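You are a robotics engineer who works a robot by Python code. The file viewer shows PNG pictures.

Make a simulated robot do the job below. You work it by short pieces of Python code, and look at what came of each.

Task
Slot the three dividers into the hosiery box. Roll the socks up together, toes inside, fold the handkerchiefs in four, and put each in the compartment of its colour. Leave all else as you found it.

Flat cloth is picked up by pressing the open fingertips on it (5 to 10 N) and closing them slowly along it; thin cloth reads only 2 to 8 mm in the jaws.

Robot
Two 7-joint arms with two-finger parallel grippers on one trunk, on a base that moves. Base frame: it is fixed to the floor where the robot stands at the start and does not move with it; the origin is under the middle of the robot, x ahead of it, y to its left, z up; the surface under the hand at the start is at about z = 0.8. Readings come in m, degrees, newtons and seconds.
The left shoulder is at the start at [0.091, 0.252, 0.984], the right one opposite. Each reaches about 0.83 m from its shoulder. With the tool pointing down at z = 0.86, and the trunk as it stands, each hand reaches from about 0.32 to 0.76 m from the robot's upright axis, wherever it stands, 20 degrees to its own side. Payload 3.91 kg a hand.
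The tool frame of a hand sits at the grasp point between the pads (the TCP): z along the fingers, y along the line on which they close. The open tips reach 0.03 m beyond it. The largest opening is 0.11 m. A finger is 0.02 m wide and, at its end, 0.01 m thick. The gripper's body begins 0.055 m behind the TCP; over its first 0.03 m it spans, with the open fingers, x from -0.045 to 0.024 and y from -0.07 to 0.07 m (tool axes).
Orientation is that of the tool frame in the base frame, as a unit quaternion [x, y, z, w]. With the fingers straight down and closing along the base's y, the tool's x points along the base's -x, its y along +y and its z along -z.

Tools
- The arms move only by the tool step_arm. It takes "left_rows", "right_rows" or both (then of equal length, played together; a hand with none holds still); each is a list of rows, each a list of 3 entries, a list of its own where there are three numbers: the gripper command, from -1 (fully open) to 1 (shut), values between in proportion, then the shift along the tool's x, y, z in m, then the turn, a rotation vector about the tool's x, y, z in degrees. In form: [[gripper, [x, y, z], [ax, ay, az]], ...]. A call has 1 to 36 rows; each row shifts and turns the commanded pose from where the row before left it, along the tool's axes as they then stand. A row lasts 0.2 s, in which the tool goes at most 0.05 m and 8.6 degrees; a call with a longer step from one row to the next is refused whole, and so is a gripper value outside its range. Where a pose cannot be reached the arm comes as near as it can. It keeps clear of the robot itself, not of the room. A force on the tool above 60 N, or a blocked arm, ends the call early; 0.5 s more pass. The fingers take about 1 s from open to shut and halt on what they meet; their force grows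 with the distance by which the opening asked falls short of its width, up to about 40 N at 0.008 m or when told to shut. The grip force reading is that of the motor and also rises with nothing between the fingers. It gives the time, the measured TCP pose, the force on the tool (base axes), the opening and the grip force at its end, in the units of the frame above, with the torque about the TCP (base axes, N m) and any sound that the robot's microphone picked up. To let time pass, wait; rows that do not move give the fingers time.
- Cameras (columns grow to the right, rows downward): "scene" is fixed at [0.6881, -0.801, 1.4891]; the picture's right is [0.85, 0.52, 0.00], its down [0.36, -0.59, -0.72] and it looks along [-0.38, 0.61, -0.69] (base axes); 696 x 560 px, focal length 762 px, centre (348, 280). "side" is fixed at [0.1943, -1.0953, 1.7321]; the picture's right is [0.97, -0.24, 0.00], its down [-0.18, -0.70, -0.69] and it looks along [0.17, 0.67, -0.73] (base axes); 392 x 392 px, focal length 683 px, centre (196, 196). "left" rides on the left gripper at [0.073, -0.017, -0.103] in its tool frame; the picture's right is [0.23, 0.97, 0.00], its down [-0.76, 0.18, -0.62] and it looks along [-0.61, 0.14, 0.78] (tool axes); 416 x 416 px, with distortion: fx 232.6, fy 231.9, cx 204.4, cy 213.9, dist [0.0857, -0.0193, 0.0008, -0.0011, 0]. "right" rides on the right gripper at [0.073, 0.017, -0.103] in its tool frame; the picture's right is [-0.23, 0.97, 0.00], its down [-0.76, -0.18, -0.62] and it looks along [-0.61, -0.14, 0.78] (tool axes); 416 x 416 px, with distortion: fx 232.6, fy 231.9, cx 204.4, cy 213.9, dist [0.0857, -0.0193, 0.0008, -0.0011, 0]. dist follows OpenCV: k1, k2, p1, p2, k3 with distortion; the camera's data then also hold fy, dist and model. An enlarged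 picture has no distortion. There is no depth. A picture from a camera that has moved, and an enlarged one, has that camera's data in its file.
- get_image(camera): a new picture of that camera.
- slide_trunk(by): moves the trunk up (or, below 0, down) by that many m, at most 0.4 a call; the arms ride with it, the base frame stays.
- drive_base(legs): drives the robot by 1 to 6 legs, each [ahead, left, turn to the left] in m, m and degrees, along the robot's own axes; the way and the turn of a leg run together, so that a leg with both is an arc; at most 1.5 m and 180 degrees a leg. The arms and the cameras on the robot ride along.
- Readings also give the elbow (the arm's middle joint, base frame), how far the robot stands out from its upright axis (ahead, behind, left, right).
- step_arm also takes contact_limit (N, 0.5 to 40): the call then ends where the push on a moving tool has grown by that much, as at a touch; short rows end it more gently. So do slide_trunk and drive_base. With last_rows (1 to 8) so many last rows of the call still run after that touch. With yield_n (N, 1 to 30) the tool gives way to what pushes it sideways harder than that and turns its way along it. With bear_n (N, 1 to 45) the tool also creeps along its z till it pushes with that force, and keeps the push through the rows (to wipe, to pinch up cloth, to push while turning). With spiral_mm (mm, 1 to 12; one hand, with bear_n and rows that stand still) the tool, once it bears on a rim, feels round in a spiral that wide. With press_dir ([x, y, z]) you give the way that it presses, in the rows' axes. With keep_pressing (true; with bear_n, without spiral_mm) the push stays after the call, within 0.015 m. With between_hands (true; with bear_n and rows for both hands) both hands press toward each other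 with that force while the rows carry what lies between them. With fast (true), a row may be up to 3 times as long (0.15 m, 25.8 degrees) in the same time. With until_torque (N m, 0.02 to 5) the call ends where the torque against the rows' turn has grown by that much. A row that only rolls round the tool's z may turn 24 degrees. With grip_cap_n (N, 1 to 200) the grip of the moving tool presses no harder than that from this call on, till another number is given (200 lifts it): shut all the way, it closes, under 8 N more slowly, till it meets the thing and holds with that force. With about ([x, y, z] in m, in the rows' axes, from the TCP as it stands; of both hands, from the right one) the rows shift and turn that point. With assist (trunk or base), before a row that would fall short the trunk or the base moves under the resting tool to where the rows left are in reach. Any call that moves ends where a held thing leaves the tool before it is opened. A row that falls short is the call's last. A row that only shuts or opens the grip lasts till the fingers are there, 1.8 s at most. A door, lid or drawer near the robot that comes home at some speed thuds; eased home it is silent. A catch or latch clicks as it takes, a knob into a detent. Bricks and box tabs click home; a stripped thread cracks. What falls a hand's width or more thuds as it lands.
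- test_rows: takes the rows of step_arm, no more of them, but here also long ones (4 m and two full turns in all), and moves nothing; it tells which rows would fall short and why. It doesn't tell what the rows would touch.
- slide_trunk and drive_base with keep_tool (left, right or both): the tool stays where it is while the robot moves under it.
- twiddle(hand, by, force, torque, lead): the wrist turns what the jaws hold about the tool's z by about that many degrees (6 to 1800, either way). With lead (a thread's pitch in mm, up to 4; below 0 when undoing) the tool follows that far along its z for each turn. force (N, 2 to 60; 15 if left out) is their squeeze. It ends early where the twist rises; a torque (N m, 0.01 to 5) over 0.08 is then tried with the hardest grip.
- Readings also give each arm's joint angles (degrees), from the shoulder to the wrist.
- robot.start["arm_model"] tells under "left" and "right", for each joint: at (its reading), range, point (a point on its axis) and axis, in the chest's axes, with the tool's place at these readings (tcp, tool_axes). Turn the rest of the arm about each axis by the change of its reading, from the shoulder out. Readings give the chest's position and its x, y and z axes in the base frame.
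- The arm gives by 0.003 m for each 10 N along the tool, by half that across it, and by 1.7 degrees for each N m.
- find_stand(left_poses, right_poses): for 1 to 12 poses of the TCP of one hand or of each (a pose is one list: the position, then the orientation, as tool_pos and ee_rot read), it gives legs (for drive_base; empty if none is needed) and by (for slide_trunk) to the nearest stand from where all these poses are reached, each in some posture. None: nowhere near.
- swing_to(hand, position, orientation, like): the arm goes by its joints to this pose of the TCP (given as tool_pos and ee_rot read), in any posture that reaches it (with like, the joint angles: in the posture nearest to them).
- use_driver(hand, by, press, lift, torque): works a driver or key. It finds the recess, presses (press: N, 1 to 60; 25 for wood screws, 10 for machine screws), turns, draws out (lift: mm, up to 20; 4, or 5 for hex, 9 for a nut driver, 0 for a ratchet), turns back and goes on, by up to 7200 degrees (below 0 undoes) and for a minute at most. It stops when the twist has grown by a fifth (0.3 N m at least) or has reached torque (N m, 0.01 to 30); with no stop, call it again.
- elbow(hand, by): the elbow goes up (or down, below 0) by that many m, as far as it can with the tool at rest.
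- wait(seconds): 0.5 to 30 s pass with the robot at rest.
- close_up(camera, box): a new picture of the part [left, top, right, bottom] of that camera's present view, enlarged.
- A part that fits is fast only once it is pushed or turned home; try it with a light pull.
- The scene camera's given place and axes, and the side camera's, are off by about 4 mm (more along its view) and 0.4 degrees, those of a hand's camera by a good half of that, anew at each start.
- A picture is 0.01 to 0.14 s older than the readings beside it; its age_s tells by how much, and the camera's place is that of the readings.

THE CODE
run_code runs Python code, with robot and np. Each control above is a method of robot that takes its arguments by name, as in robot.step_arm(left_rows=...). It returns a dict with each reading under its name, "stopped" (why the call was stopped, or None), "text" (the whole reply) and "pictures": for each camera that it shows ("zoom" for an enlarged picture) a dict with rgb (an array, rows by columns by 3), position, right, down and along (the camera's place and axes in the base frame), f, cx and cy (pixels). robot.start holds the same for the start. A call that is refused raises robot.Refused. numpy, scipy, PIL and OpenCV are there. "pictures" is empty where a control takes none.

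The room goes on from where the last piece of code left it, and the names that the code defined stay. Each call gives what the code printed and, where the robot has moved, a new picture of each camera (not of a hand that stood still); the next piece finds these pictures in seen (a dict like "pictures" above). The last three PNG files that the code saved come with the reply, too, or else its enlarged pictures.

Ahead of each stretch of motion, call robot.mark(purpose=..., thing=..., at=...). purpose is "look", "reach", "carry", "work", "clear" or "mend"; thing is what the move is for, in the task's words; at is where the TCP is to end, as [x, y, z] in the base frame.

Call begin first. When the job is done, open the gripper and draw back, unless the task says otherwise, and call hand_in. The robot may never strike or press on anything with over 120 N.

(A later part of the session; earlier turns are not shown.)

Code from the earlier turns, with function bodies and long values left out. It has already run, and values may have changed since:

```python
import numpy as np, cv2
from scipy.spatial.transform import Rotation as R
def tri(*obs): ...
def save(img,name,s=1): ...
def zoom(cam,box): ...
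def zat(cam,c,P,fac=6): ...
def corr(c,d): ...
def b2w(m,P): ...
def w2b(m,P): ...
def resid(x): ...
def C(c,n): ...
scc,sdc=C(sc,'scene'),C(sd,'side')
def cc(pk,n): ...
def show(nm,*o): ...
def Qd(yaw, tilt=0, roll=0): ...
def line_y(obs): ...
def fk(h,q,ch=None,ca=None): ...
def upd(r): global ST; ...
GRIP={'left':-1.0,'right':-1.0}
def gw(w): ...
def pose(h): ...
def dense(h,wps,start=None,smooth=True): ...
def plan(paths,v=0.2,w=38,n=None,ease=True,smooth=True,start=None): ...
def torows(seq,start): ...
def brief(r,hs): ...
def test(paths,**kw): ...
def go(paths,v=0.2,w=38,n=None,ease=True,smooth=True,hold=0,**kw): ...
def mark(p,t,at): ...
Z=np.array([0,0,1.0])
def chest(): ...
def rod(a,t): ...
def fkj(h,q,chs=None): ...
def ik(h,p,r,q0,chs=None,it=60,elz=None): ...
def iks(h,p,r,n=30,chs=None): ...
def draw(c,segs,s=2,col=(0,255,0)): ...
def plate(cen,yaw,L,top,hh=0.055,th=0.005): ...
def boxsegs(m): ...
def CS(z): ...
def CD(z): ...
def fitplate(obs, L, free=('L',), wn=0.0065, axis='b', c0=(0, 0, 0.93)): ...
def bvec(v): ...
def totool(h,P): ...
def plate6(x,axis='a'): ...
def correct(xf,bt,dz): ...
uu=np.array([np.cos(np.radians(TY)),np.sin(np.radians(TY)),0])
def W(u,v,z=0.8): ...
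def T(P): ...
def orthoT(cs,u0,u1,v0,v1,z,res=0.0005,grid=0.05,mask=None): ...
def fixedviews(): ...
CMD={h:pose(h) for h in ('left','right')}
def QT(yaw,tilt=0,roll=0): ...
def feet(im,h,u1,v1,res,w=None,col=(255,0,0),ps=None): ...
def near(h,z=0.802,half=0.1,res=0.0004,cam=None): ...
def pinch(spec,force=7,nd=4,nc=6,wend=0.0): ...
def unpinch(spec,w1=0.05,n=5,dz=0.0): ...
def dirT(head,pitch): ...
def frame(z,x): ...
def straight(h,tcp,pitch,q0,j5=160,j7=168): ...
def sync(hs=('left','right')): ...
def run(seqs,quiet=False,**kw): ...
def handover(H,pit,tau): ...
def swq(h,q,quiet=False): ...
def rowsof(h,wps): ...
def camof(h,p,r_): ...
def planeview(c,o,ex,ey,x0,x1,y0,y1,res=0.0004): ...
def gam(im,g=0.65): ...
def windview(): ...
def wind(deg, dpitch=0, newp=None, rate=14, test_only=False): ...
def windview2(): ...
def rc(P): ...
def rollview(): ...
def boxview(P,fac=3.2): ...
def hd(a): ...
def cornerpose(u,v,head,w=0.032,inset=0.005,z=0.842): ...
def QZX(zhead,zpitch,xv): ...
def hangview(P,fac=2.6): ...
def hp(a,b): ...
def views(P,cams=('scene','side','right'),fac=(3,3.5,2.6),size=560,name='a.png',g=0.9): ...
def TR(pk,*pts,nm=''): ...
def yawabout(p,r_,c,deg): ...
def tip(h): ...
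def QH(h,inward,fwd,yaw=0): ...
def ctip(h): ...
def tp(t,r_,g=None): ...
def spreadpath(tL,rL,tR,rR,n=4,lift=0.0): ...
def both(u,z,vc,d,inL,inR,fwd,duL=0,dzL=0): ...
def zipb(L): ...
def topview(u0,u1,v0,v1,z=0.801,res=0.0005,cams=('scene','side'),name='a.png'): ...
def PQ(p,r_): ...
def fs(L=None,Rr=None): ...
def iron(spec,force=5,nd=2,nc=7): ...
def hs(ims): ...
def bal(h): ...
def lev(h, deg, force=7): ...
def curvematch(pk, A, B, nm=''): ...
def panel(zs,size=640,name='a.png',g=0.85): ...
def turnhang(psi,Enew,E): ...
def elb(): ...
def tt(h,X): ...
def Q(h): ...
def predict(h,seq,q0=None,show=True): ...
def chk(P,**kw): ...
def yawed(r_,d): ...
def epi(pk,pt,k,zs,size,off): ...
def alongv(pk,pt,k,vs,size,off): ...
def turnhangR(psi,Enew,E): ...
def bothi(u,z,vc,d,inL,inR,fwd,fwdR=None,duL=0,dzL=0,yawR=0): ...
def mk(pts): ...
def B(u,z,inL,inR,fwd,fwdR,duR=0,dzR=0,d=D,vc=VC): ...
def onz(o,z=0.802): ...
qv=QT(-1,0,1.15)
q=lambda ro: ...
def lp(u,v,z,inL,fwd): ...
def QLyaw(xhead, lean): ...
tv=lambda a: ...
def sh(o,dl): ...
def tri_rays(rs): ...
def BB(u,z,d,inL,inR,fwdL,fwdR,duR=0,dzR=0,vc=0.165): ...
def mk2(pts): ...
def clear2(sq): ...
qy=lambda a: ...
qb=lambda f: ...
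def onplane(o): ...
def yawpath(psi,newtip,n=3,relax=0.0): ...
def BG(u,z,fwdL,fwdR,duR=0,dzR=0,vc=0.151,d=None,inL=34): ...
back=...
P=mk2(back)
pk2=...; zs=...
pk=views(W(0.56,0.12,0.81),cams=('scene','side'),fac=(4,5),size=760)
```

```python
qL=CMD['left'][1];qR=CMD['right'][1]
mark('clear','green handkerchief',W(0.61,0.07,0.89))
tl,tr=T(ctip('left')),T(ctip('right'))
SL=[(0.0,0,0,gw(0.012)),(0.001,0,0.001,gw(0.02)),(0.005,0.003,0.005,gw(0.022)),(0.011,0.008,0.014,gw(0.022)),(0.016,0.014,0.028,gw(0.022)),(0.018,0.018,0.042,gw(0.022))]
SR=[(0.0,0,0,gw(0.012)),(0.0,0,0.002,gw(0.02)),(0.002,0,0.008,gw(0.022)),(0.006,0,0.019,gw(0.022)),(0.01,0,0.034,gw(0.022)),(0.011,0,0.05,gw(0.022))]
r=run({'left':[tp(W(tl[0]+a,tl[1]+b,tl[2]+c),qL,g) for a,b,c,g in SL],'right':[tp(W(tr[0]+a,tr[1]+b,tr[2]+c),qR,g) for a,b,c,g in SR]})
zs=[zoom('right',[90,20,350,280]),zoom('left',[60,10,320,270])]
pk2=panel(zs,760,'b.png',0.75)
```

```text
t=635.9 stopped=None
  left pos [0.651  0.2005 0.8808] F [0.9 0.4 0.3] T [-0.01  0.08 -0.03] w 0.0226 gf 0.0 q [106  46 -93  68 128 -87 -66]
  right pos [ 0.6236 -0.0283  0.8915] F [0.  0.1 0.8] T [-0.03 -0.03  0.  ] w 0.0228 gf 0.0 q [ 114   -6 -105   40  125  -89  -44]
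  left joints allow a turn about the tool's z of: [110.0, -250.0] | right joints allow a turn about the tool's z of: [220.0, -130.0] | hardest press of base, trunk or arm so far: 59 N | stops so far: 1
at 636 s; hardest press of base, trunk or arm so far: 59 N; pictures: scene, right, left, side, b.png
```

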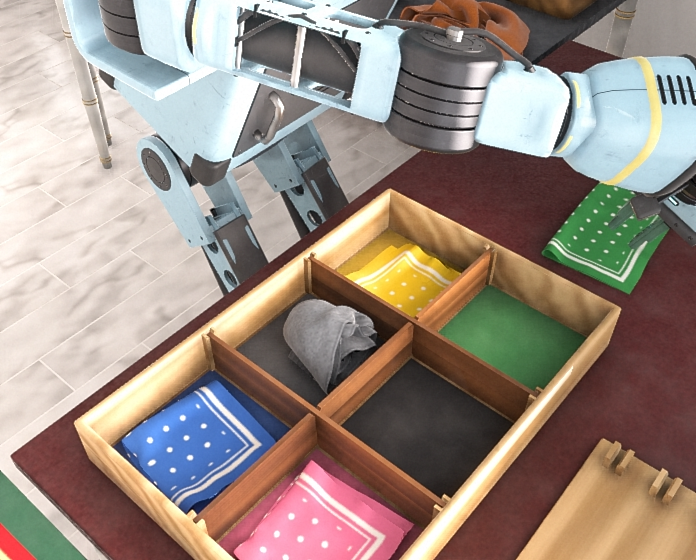

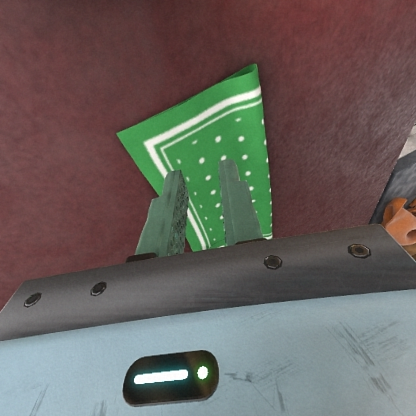

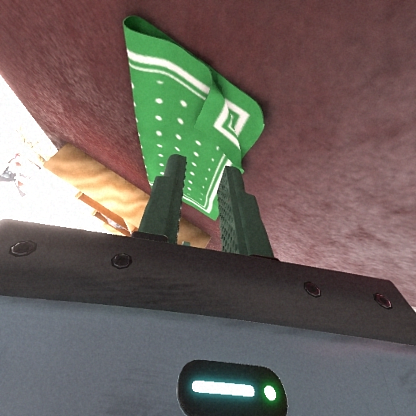

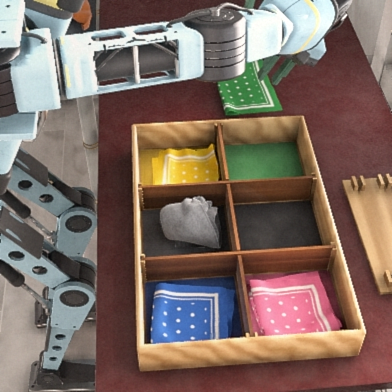

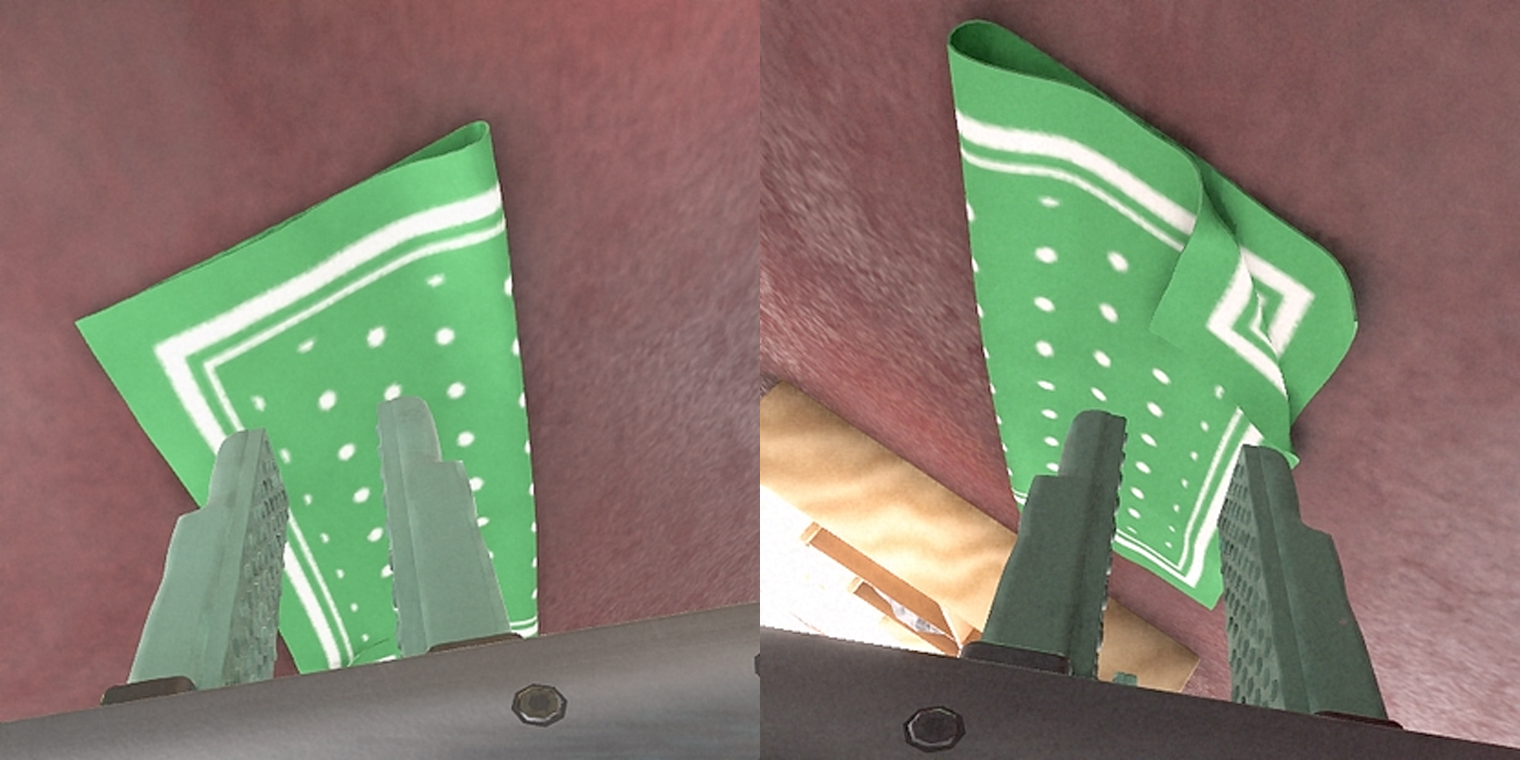

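```python
qI=QLyaw(135,0*uu)
P={'left':[tp(W(0.572,0.248,0.855),qI,gw(0.01))],'right':[tp(W(0.54,0.04,0.87),qv,gw(0.09))]}
ok=chk(P,v=0.1,w=38);print(clear2(plan(P,v=0.1,w=38)))
if ok:
    mark('mend','green handkerchief',P['left'][0][0])
    r=go(P,v=0.1,w=38)
    zs=[CS(zoom('scene',[596,140,696,230])),zoom('left',[130,60,290,220])]
    pk=panel(zs,800,'a.png',0.8)
```

```text
left min elbow z 1.093 end elbow [0.396 0.489 1.155] end q [ 122.   45. -109.  106.   90.  -75.   15.] max err 0.0002 min|j6| 71
right min elbow z 1.120 end elbow [ 0.456 -0.211  1.256] end q [ 140.    0. -127.   94.  116.  -54.   78.] max err 0.0001 min|j6| 54
every row is in reach
[0.175 0.167 0.157 0.147 0.136 0.125 0.114 0.104 0.093 0.083 0.073 0.064 0.055 0.049 0.046]
t=639.5 stopped=None
  left pos [0.603  0.1589 0.8854] F [0.7 0.1 0.7] T [-0.01  0.1   0.  ] w 0.0106 gf 0.1 q [ 122   45 -108  105   90  -75   14]
  right pos [ 0.5408 -0.0422  0.9007] F [-0.2  0.1 -0.2] T [-0.03 -0.01  0.  ] w 0.0907 gf 0.1 q [ 140    1 -127   94  116  -54   78]
  left joints allow a turn about the tool's z of: [180.0, -150.0] | right joints allow a turn about the tool's z of: [100.0, -250.0] | hardest press of base, trunk or arm so far: 59 N | stops so far: 1
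at 640 s; hardest press of base, trunk or arm so far: 59 N; pictures: scene, right, left, side, a.png
```

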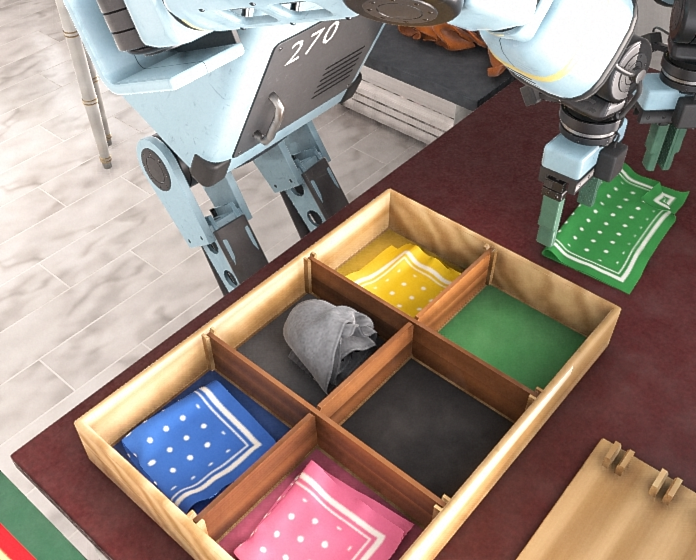

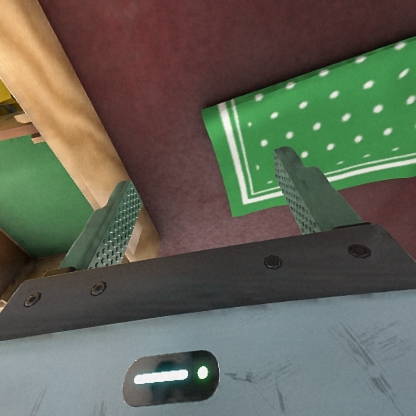

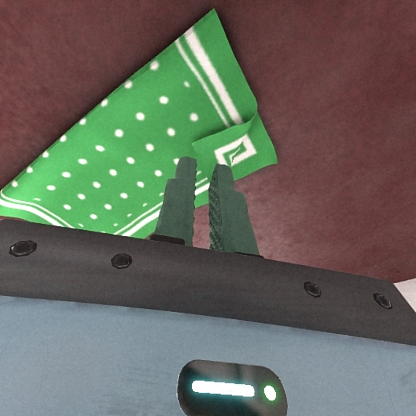

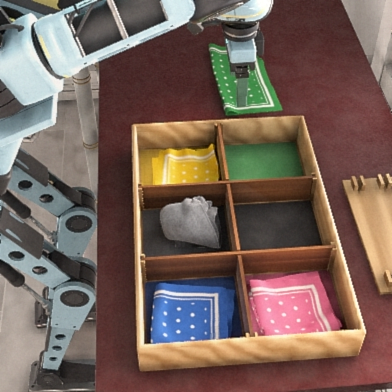

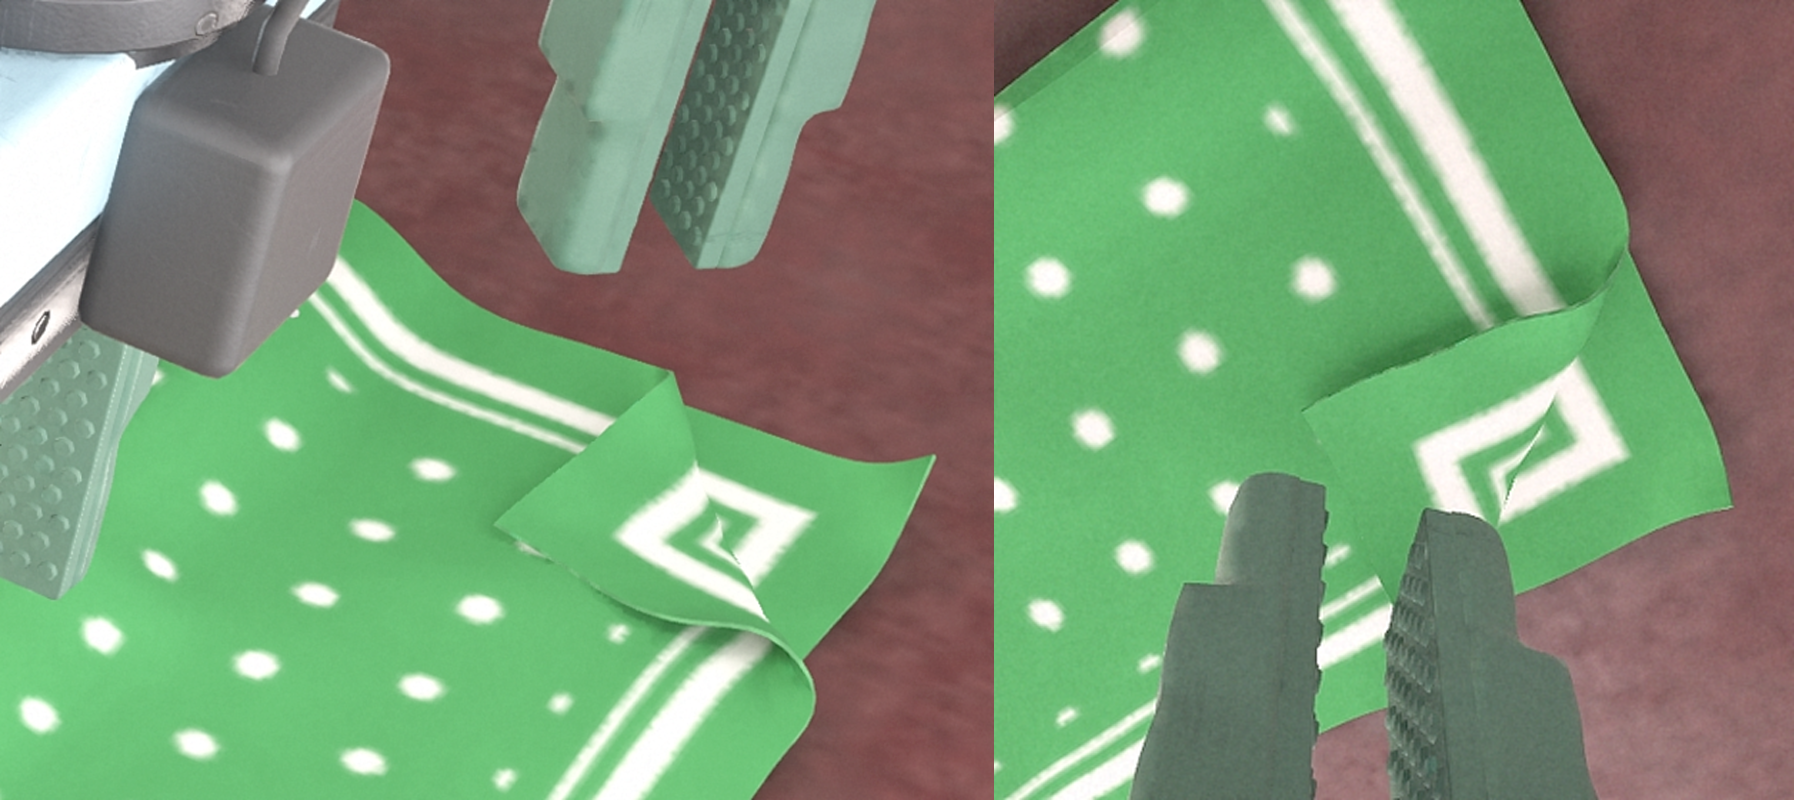

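```python
for nm,a,b in [('flap tip',(495,524),(1302,410)),('flap stripe',(613,537),(1413,444)),('low stripe',(817,514),(1631,453)),('low corner',(935,456),(1732,507)),('dot1',(433,468),(1313,278)),('dot2',(371,530),(1198,352)),('dot3',(479,609),(1226,497)),('crease L',(670,373),(1626,235)),('crease stripe',(697,466),(1578,360)),('crease mid',(722,535),(1527,455))]:
    X,e=tri(pk(*a),pk(*b));print(nm,T(X),e,'left-only at that z',onz(pk(*b),X[2]))
print(onz(pk(812,700),0.808),T(tip('left')))
```

```text
flap tip [0.5677 0.2393 0.803 ] [0.0016, 0.0016] left-only at that z [0.5662 0.2388 0.803 ]
flap stripe [0.5831 0.2513 0.8008] [0.0016, 0.0016] left-only at that z [0.5816 0.2507 0.8008]
low stripe [0.6052 0.2817 0.7982] [0.0017, 0.0017] left-only at that z [0.6035 0.281  0.7982]
low corner [0.6171 0.2924 0.8095] [0.0016, 0.0016] left-only at that z [0.6154 0.2917 0.8095]
dot1 [0.5523 0.2515 0.7994] [0.0016, 0.0016] left-only at that z [0.5507 0.251  0.7994]
dot2 [0.5519 0.2295 0.7997] [0.0015, 0.0015] left-only at that z [0.5504 0.2291 0.7997]
dot3 [0.5745 0.2192 0.8014] [0.0019, 0.0019] left-only at that z [0.5726 0.2186 0.8014]
crease L [0.5718 0.2955 0.8026] [0.0024, 0.0024] left-only at that z [0.5695 0.2945 0.8026]
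crease stripe [0.5854 0.2808 0.7988] [0.0013, 0.0013] left-only at that z [0.5841 0.2802 0.7988]
crease mid [0.5959 0.2663 0.7985] [0.0015, 0.0015] left-only at that z [0.5944 0.2658 0.7985]
[0.6277 0.2241 0.808 ] [0.5723 0.2471 0.8554]
at 640 s; hardest press of base, trunk or arm so far: 59 N; pictures: none, as the robot has not moved
```

```python
dg=hd(44);qI=QLyaw(134,0*uu);y=qI.apply([0,1,0]);ax=np.cross(Z,y);ax/=np.linalg.norm(ax)
qI2=R.from_rotvec(ax*np.radians(-1.8))*qI;print(y@dg,qI2.apply([0,1,0])[2])
cI=W(0.5662,0.2388,0)-0.018*dg
mark('mend','green handkerchief',cI+0.83*Z)
r=go({'left':[tp(cI+0.825*Z,qI2,gw(0.004)),tp(cI+0.804*Z,qI2,gw(0.004))]},v=0.06)
p,r_=CMD['left'];r=run({'left':[(p,r_,GRIP['left'])]*3},bear_n=5);bal('left')
zs=[CS(zoom('scene',[606,150,696,230])),zoom('left',[160,90,290,220])]
pk=panel(zs,800,'a.png',0.8)
```

```text
1.0000000000000002 0.0314107590781283
t=641.5 stopped=None
  left pos [0.5797 0.1391 0.8338] F [0.6 0.  0.7] T [-0.01  0.09  0.01] w 0.0046 gf 0.0 q [ 116   42 -110  108   82  -71   21]
  left joints allow a turn about the tool's z of: [190.0, -150.0] | hardest press of base, trunk or arm so far: 59 N | stops so far: 1
t=642.9 stopped=None
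  left pos [0.5802 0.1395 0.8303] F [0.6 0.1 0.6] T [-0.01  0.09  0.  ] w 0.0034 gf 0.1 q [ 116   42 -110  108   82  -71   21]
  left joints allow a turn about the tool's z of: [190.0, -150.0] | hardest press of base, trunk or arm so far: 59 N | stops so far: 1
left Fz 0.6 load offset along tool y -0.1250 half span 0.0067 told slope of y 1.49 deg cmd 1.80 y heading [0.72 0.69]
at 643 s; hardest press of base, trunk or arm so far: 59 N; pictures: scene, left, side, a.png
```

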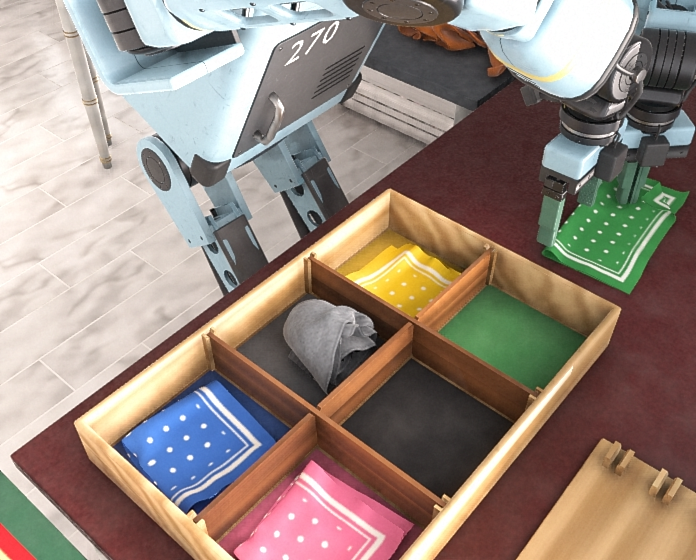

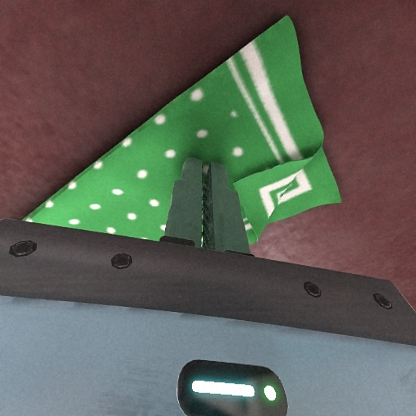

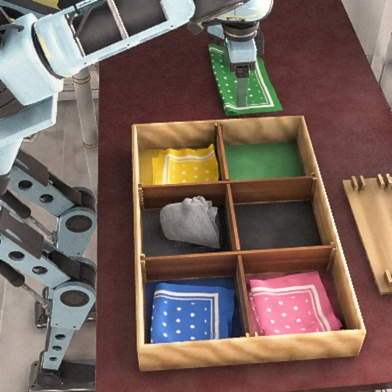

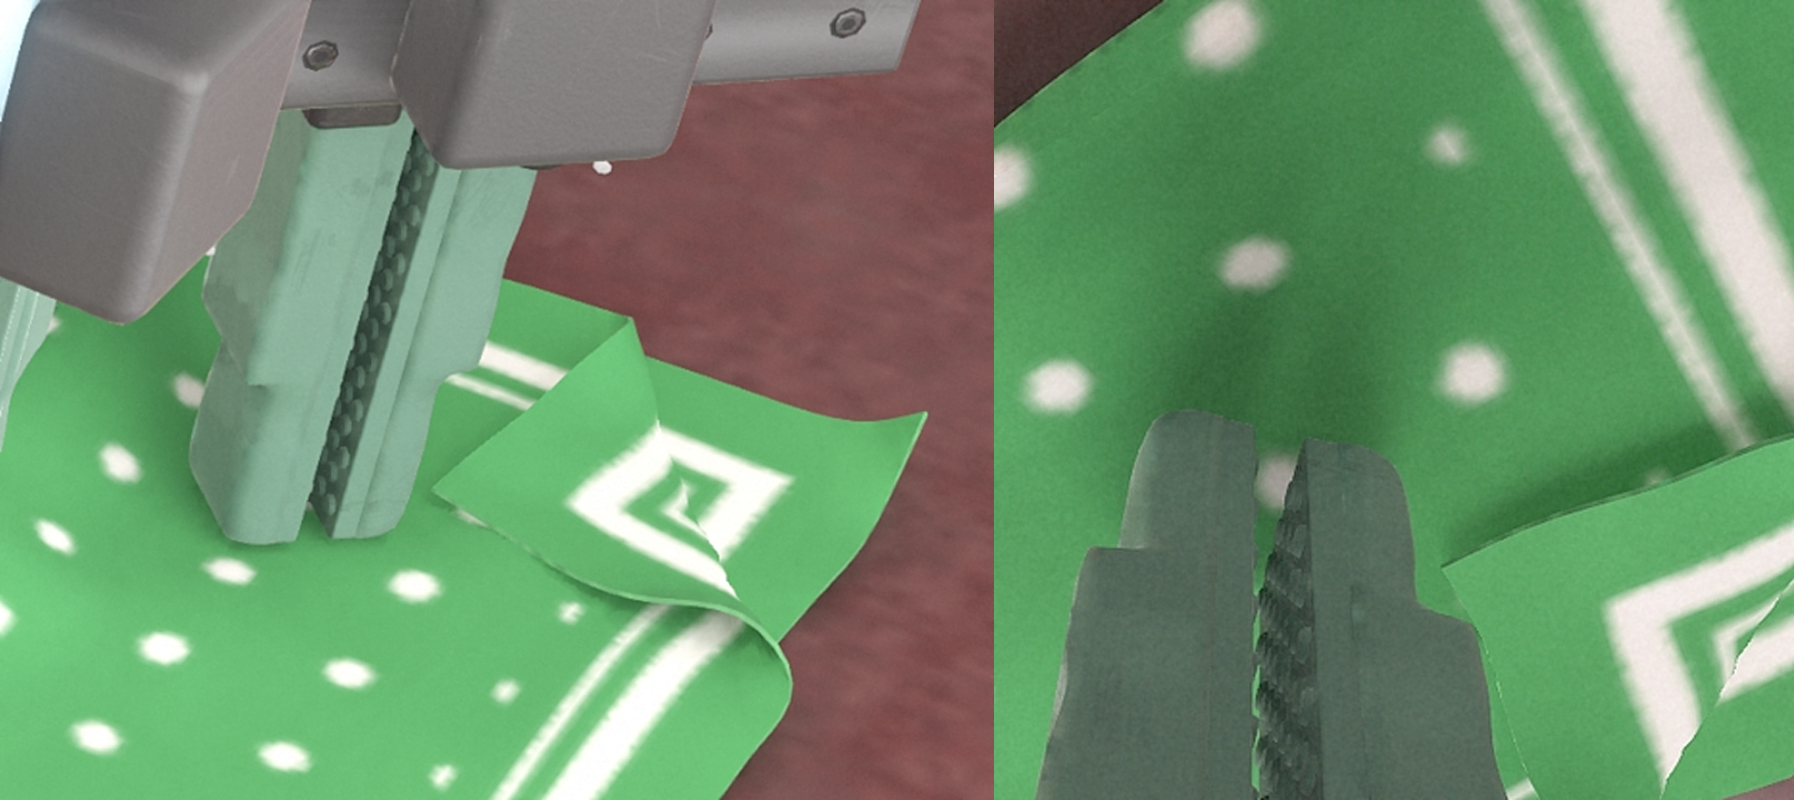

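```python
r=iron({'left':(dg*0.012,0.028)},force=5,nd=3,nc=4);bal('left')
zs=[CS(zoom('scene',[606,150,696,230])),zoom('left',[160,90,290,220])]
pk=panel(zs,800,'a.png',0.8)
```

```text
t=644.8 stopped=None
  left pos [0.5894 0.1456 0.8289] F [-0.4 -1.2  4.8] T [-0.08  0.23  0.03] w 0.0281 gf 0.7 q [ 116   43 -110  106   82  -71   19]
  left joints allow a turn about the tool's z of: [190.0, -150.0] | hardest press of base, trunk or arm so far: 59 N | stops so far: 1
left Fz 4.8 load offset along tool y -0.0385 half span 0.0191 told slope of y 1.08 deg cmd 1.80 y heading [0.72 0.69]
at 645 s; hardest press of base, trunk or arm so far: 59 N; pictures: scene, left, side, a.png
```

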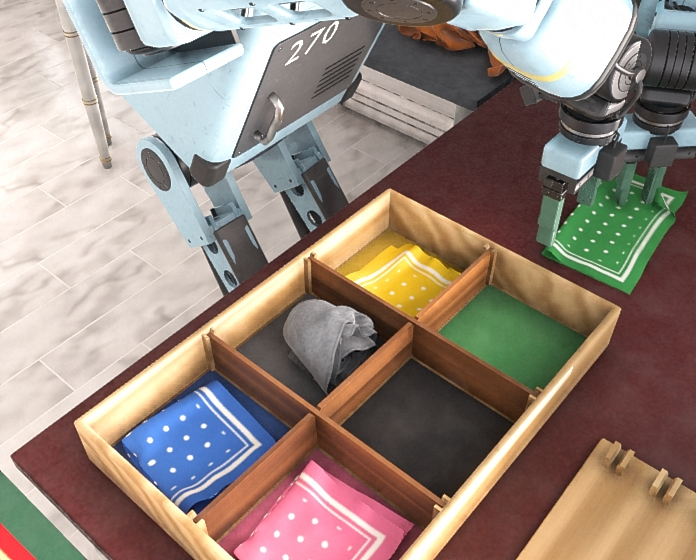

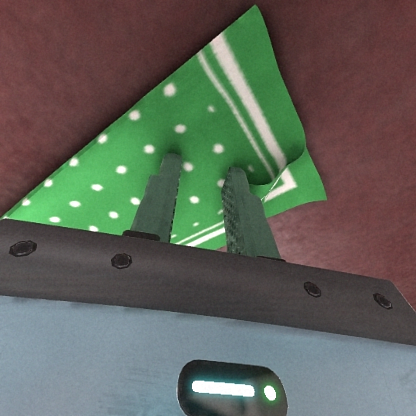

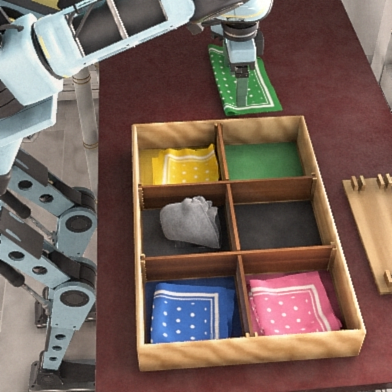

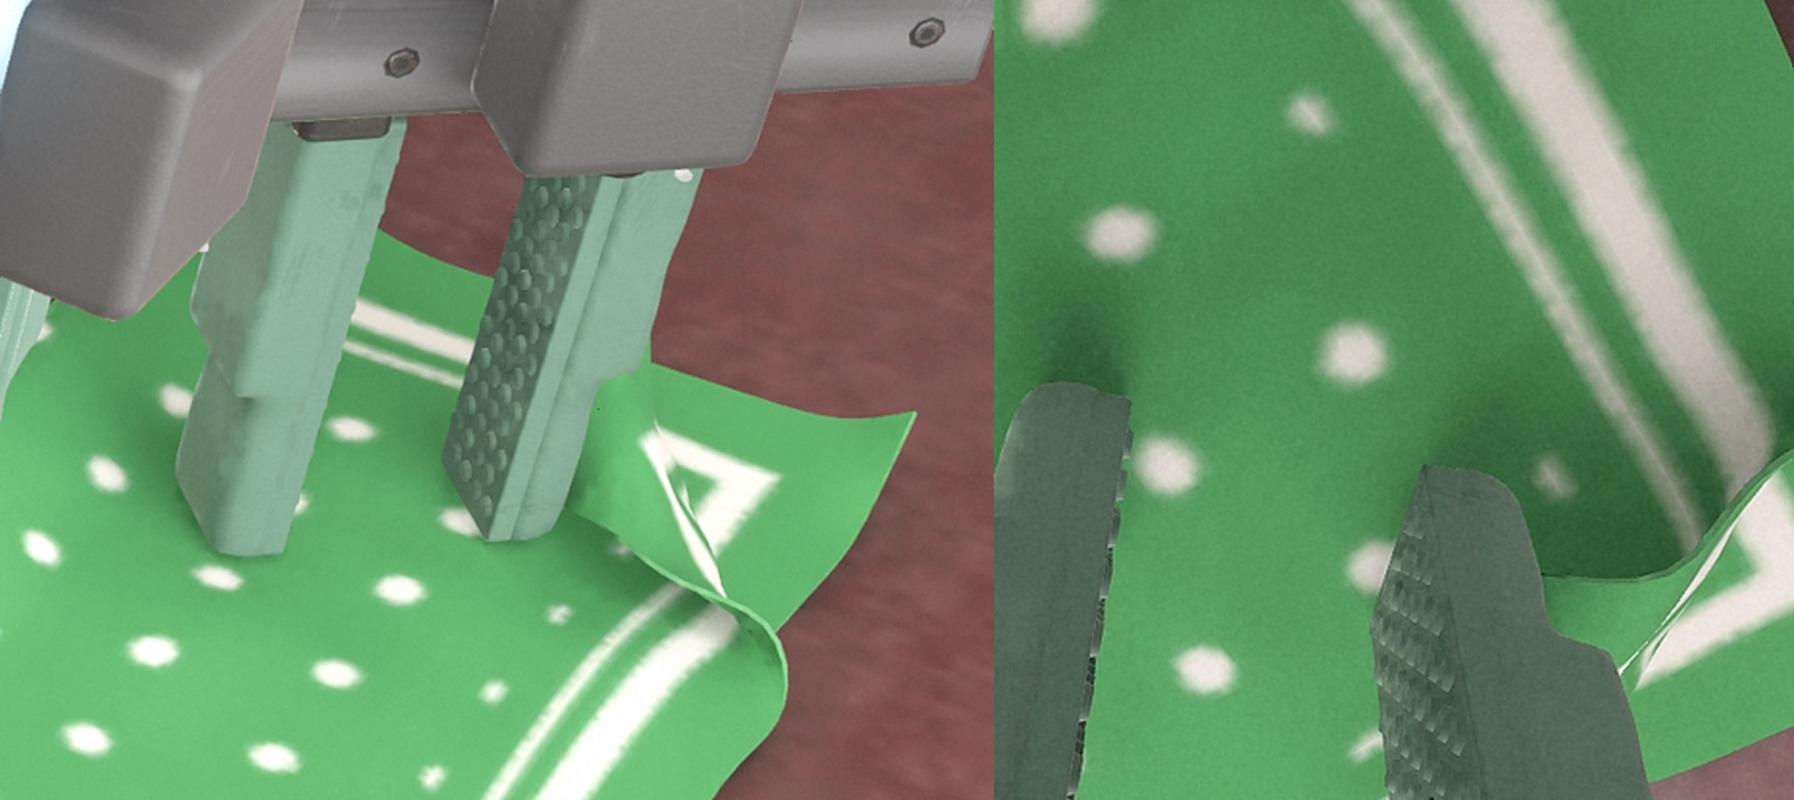

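```python
r=iron({'left':(dg*0.032,0.092)},force=5,nd=0,nc=8);bal('left')
zs=[CS(zoom('scene',[606,150,696,230])),zoom('left',[190,80,370,260])]
pk=panel(zs,800,'a.png',0.8)
```

```text
t=646.9 stopped=None
  left pos [0.6158 0.1641 0.8297] F [-0.6 -0.8  4.6] T [-0.14  0.35  0.01] w 0.0924 gf 0.7 q [ 115   44 -109  100   84  -71   12]
  left joints allow a turn about the tool's z of: [180.0, -160.0] | hardest press of base, trunk or arm so far: 59 N | stops so far: 1
left Fz 4.6 load offset along tool y -0.0695 half span 0.0512 told slope of y 1.23 deg cmd 1.80 y heading [0.72 0.7 ]
at 647 s; hardest press of base, trunk or arm so far: 59 N; pictures: scene, left, side, a.png
```

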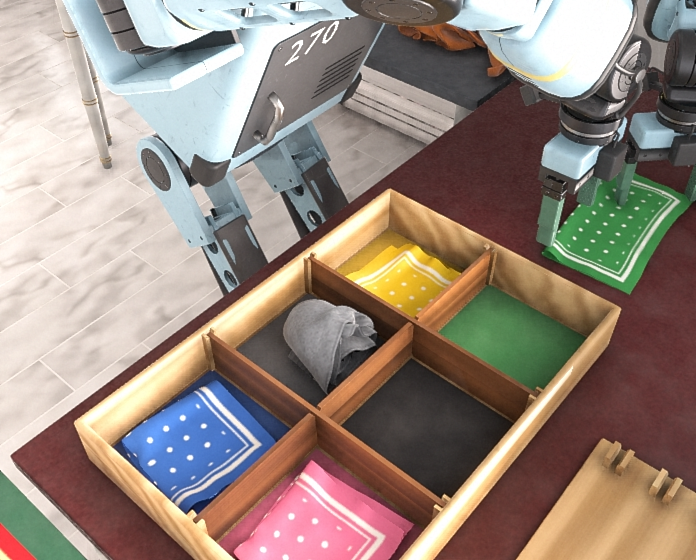

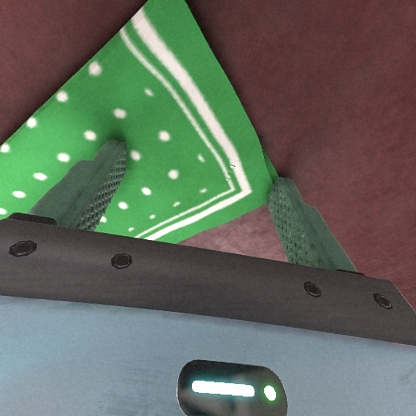

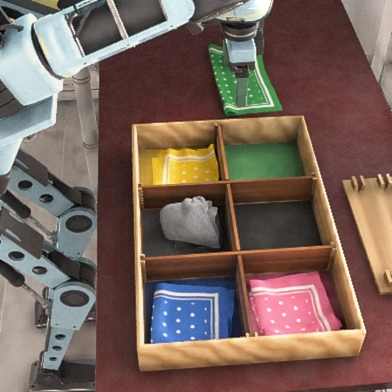

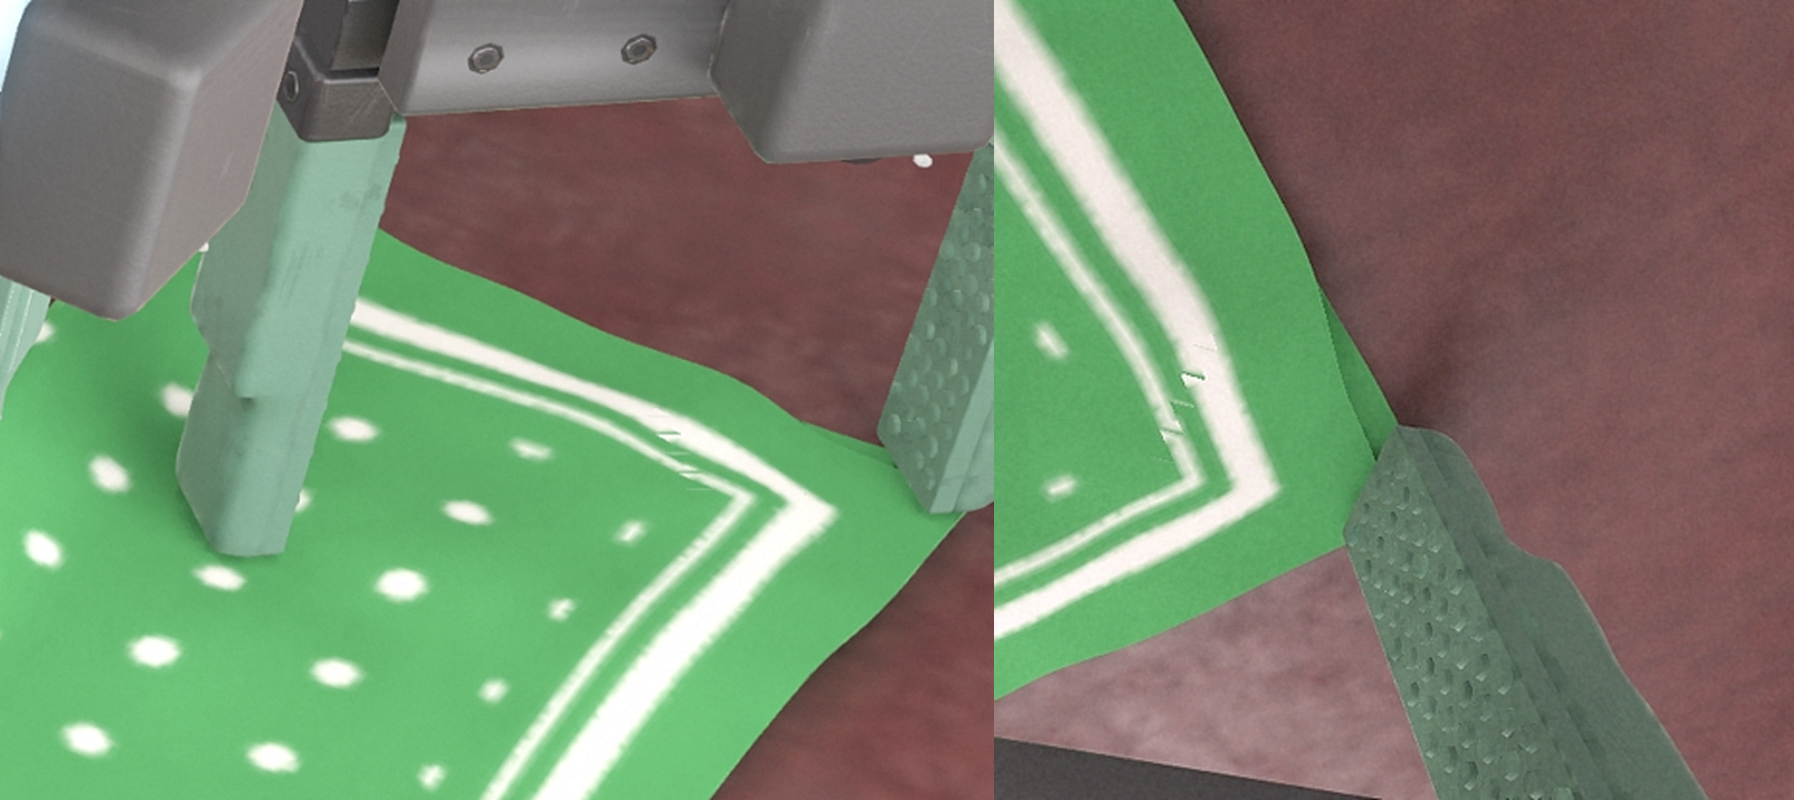

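```python
tl=T(tip('left'))
qrest=QLyaw(150,0.15*uu)
PL=[tp(W(tl[0]+0.002,tl[1]+0.005,0.84),qI2,gw(0.092)),tp(W(0.575,0.34,0.92),QLyaw(140,0.06*uu),gw(0.092)),tp(W(0.55,0.43,0.96),qrest,gw(0.092))]
PR=[tp(W(0.539,0.043,0.87),qv,gw(0.09)),tp(W(0.53,0.11,0.862),qv,gw(0.09)),tp(W(0.523,0.169,0.845),qv,gw(0.09))]
P={'left':PL,'right':PR};ok=chk(P,v=0.14);print(clear2(plan(P,v=0.14)))
if ok:
    mark('reach','green handkerchief',PR[-1][0])
    r=go(P,v=0.14)
    pk=views(W(0.57,0.18,0.81),cams=('scene',),fac=(3.6,),size=700,name='b.png')
    save(near('right',0.803,0.14,0.0004),'a.png')
```

```text
left min elbow z 1.128 end elbow [0.251 0.586 1.166] end q [ 134.   75. -103.  112.   90.  -85.    6.] max err 0.0001 min|j6| 72
right min elbow z 1.203 end elbow [ 0.442 -0.099  1.203] end q [ 132.  -19. -123.   71.  120.  -59.   79.] max err 0.0001 min|j6| 54
every row is in reach
[0.065 0.059 0.055 0.055 0.058 0.065 0.075 0.085 0.097 0.11  0.118 0.121]
t=650.8 stopped=None
  left pos [0.6044 0.3452 0.9891] F [0.8 0.2 0.5] T [-0.02  0.11  0.  ] w 0.0922 gf 0.0 q [ 133   75 -102  111   90  -85    5]
  right pos [0.5438 0.088  0.8757] F [-0.3  0.3 -0.2] T [-0.04 -0.04 -0.01] w 0.0907 gf 0.1 q [106 -12 -90  71  79 -87  84]
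  left joints allow a turn about the tool's z of: [170.0, -160.0] | right joints allow a turn about the tool's z of: [90.0, -250.0] | hardest press of base, trunk or arm so far: 59 N | stops so far: 1
at 651 s; hardest press of base, trunk or arm so far: 59 N; pictures: scene, right, left, side, b.png, a.png
```

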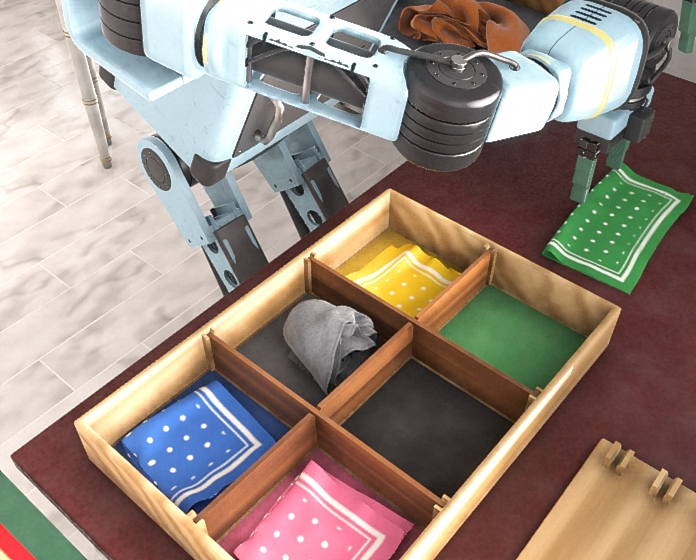

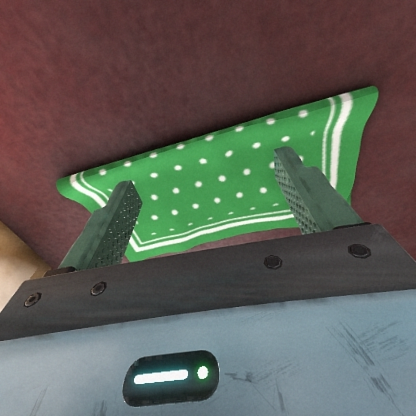

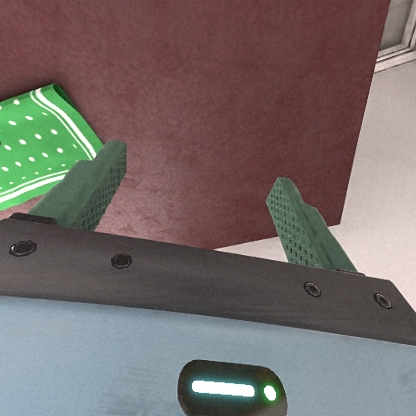

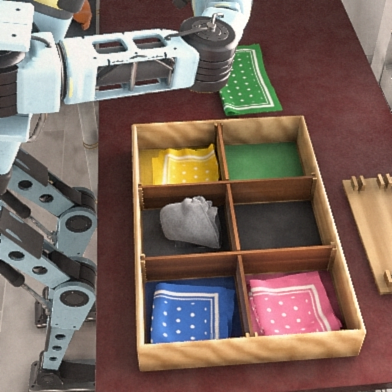

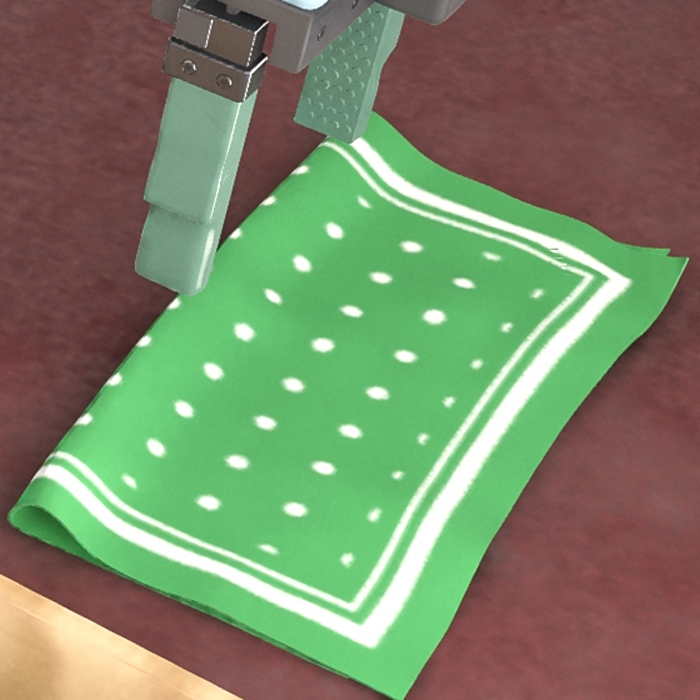

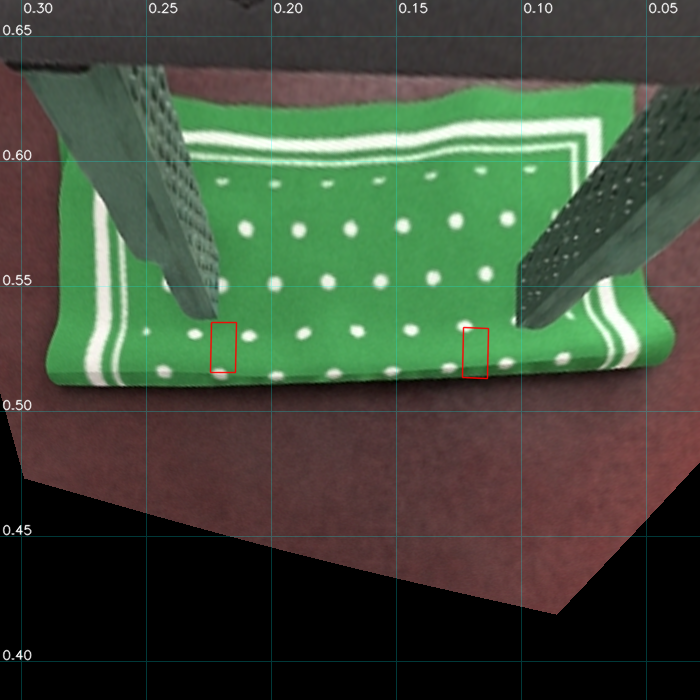

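```python
UB,VB=0.519,0.168
qv2=QT(1.0,0,1.35)
mark('work','green handkerchief',W(UB,VB,0.83))
r=go({'right':[tp(W(UB,VB,0.804),qv2,gw(0.09))]},v=0.07)
p,r_=CMD['right']
r=run({'right':[(p,r_,GRIP['right'])]*4},bear_n=6.5)
off=bal('right')
save(near('right',0.802,0.14,0.0004),'a.png')
```

```text
t=652.4 stopped=None
  right pos [0.5394 0.088  0.837 ] F [-0.4 -0.1  5.9] T [-0.13  0.03  0.  ] w 0.0898 gf 0.0 q [103 -12 -94  70  78 -83  82]
  right joints allow a turn about the tool's z of: [90.0, -250.0] | hardest press of base, trunk or arm so far: 59 N | stops so far: 1
t=653.4 stopped=None
  right pos [0.5391 0.0884 0.8369] F [-0.6  0.2  6.8] T [-0.14  0.05  0.  ] w 0.0898 gf 0.1 q [103 -12 -94  70  78 -83  82]
  right joints allow a turn about the tool's z of: [90.0, -250.0] | hardest press of base, trunk or arm so far: 59 N | stops so far: 1
right Fz 6.8 load offset along tool y -0.0181 half span 0.0499 told slope of y 1.16 deg cmd 1.35 y heading [-0.02  1.  ]
at 653 s; hardest press of base, trunk or arm so far: 59 N; pictures: scene, right, side, a.png
```

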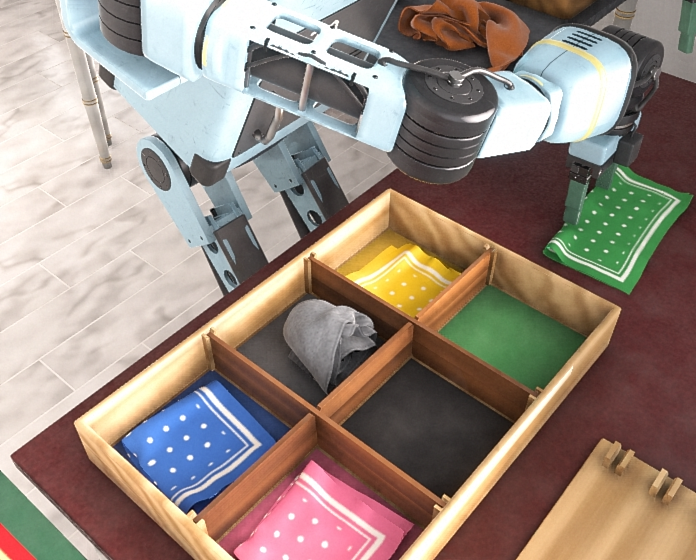

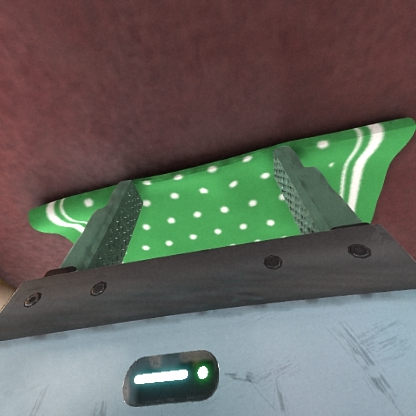

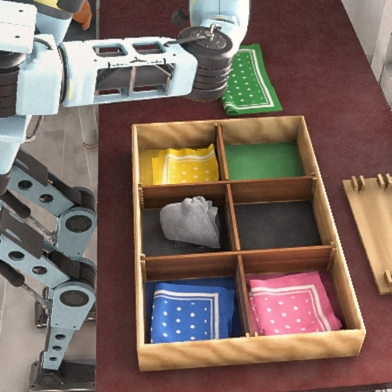

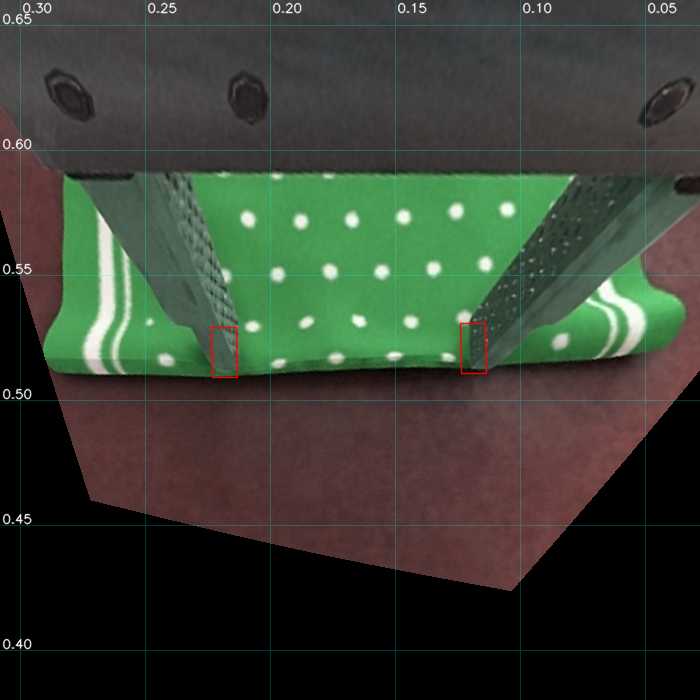

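```python
zs=[CS(zoom('scene',[535,185,625,265])),zoom('right',[95,140,195,230])]
pk=panel(zs,750,'a.png',0.8);print(T(tip('right')))
```

```text
[0.5199 0.1686 0.8069]
at 653 s; hardest press of base, trunk or arm so far: 59 N; pictures: a.png
```

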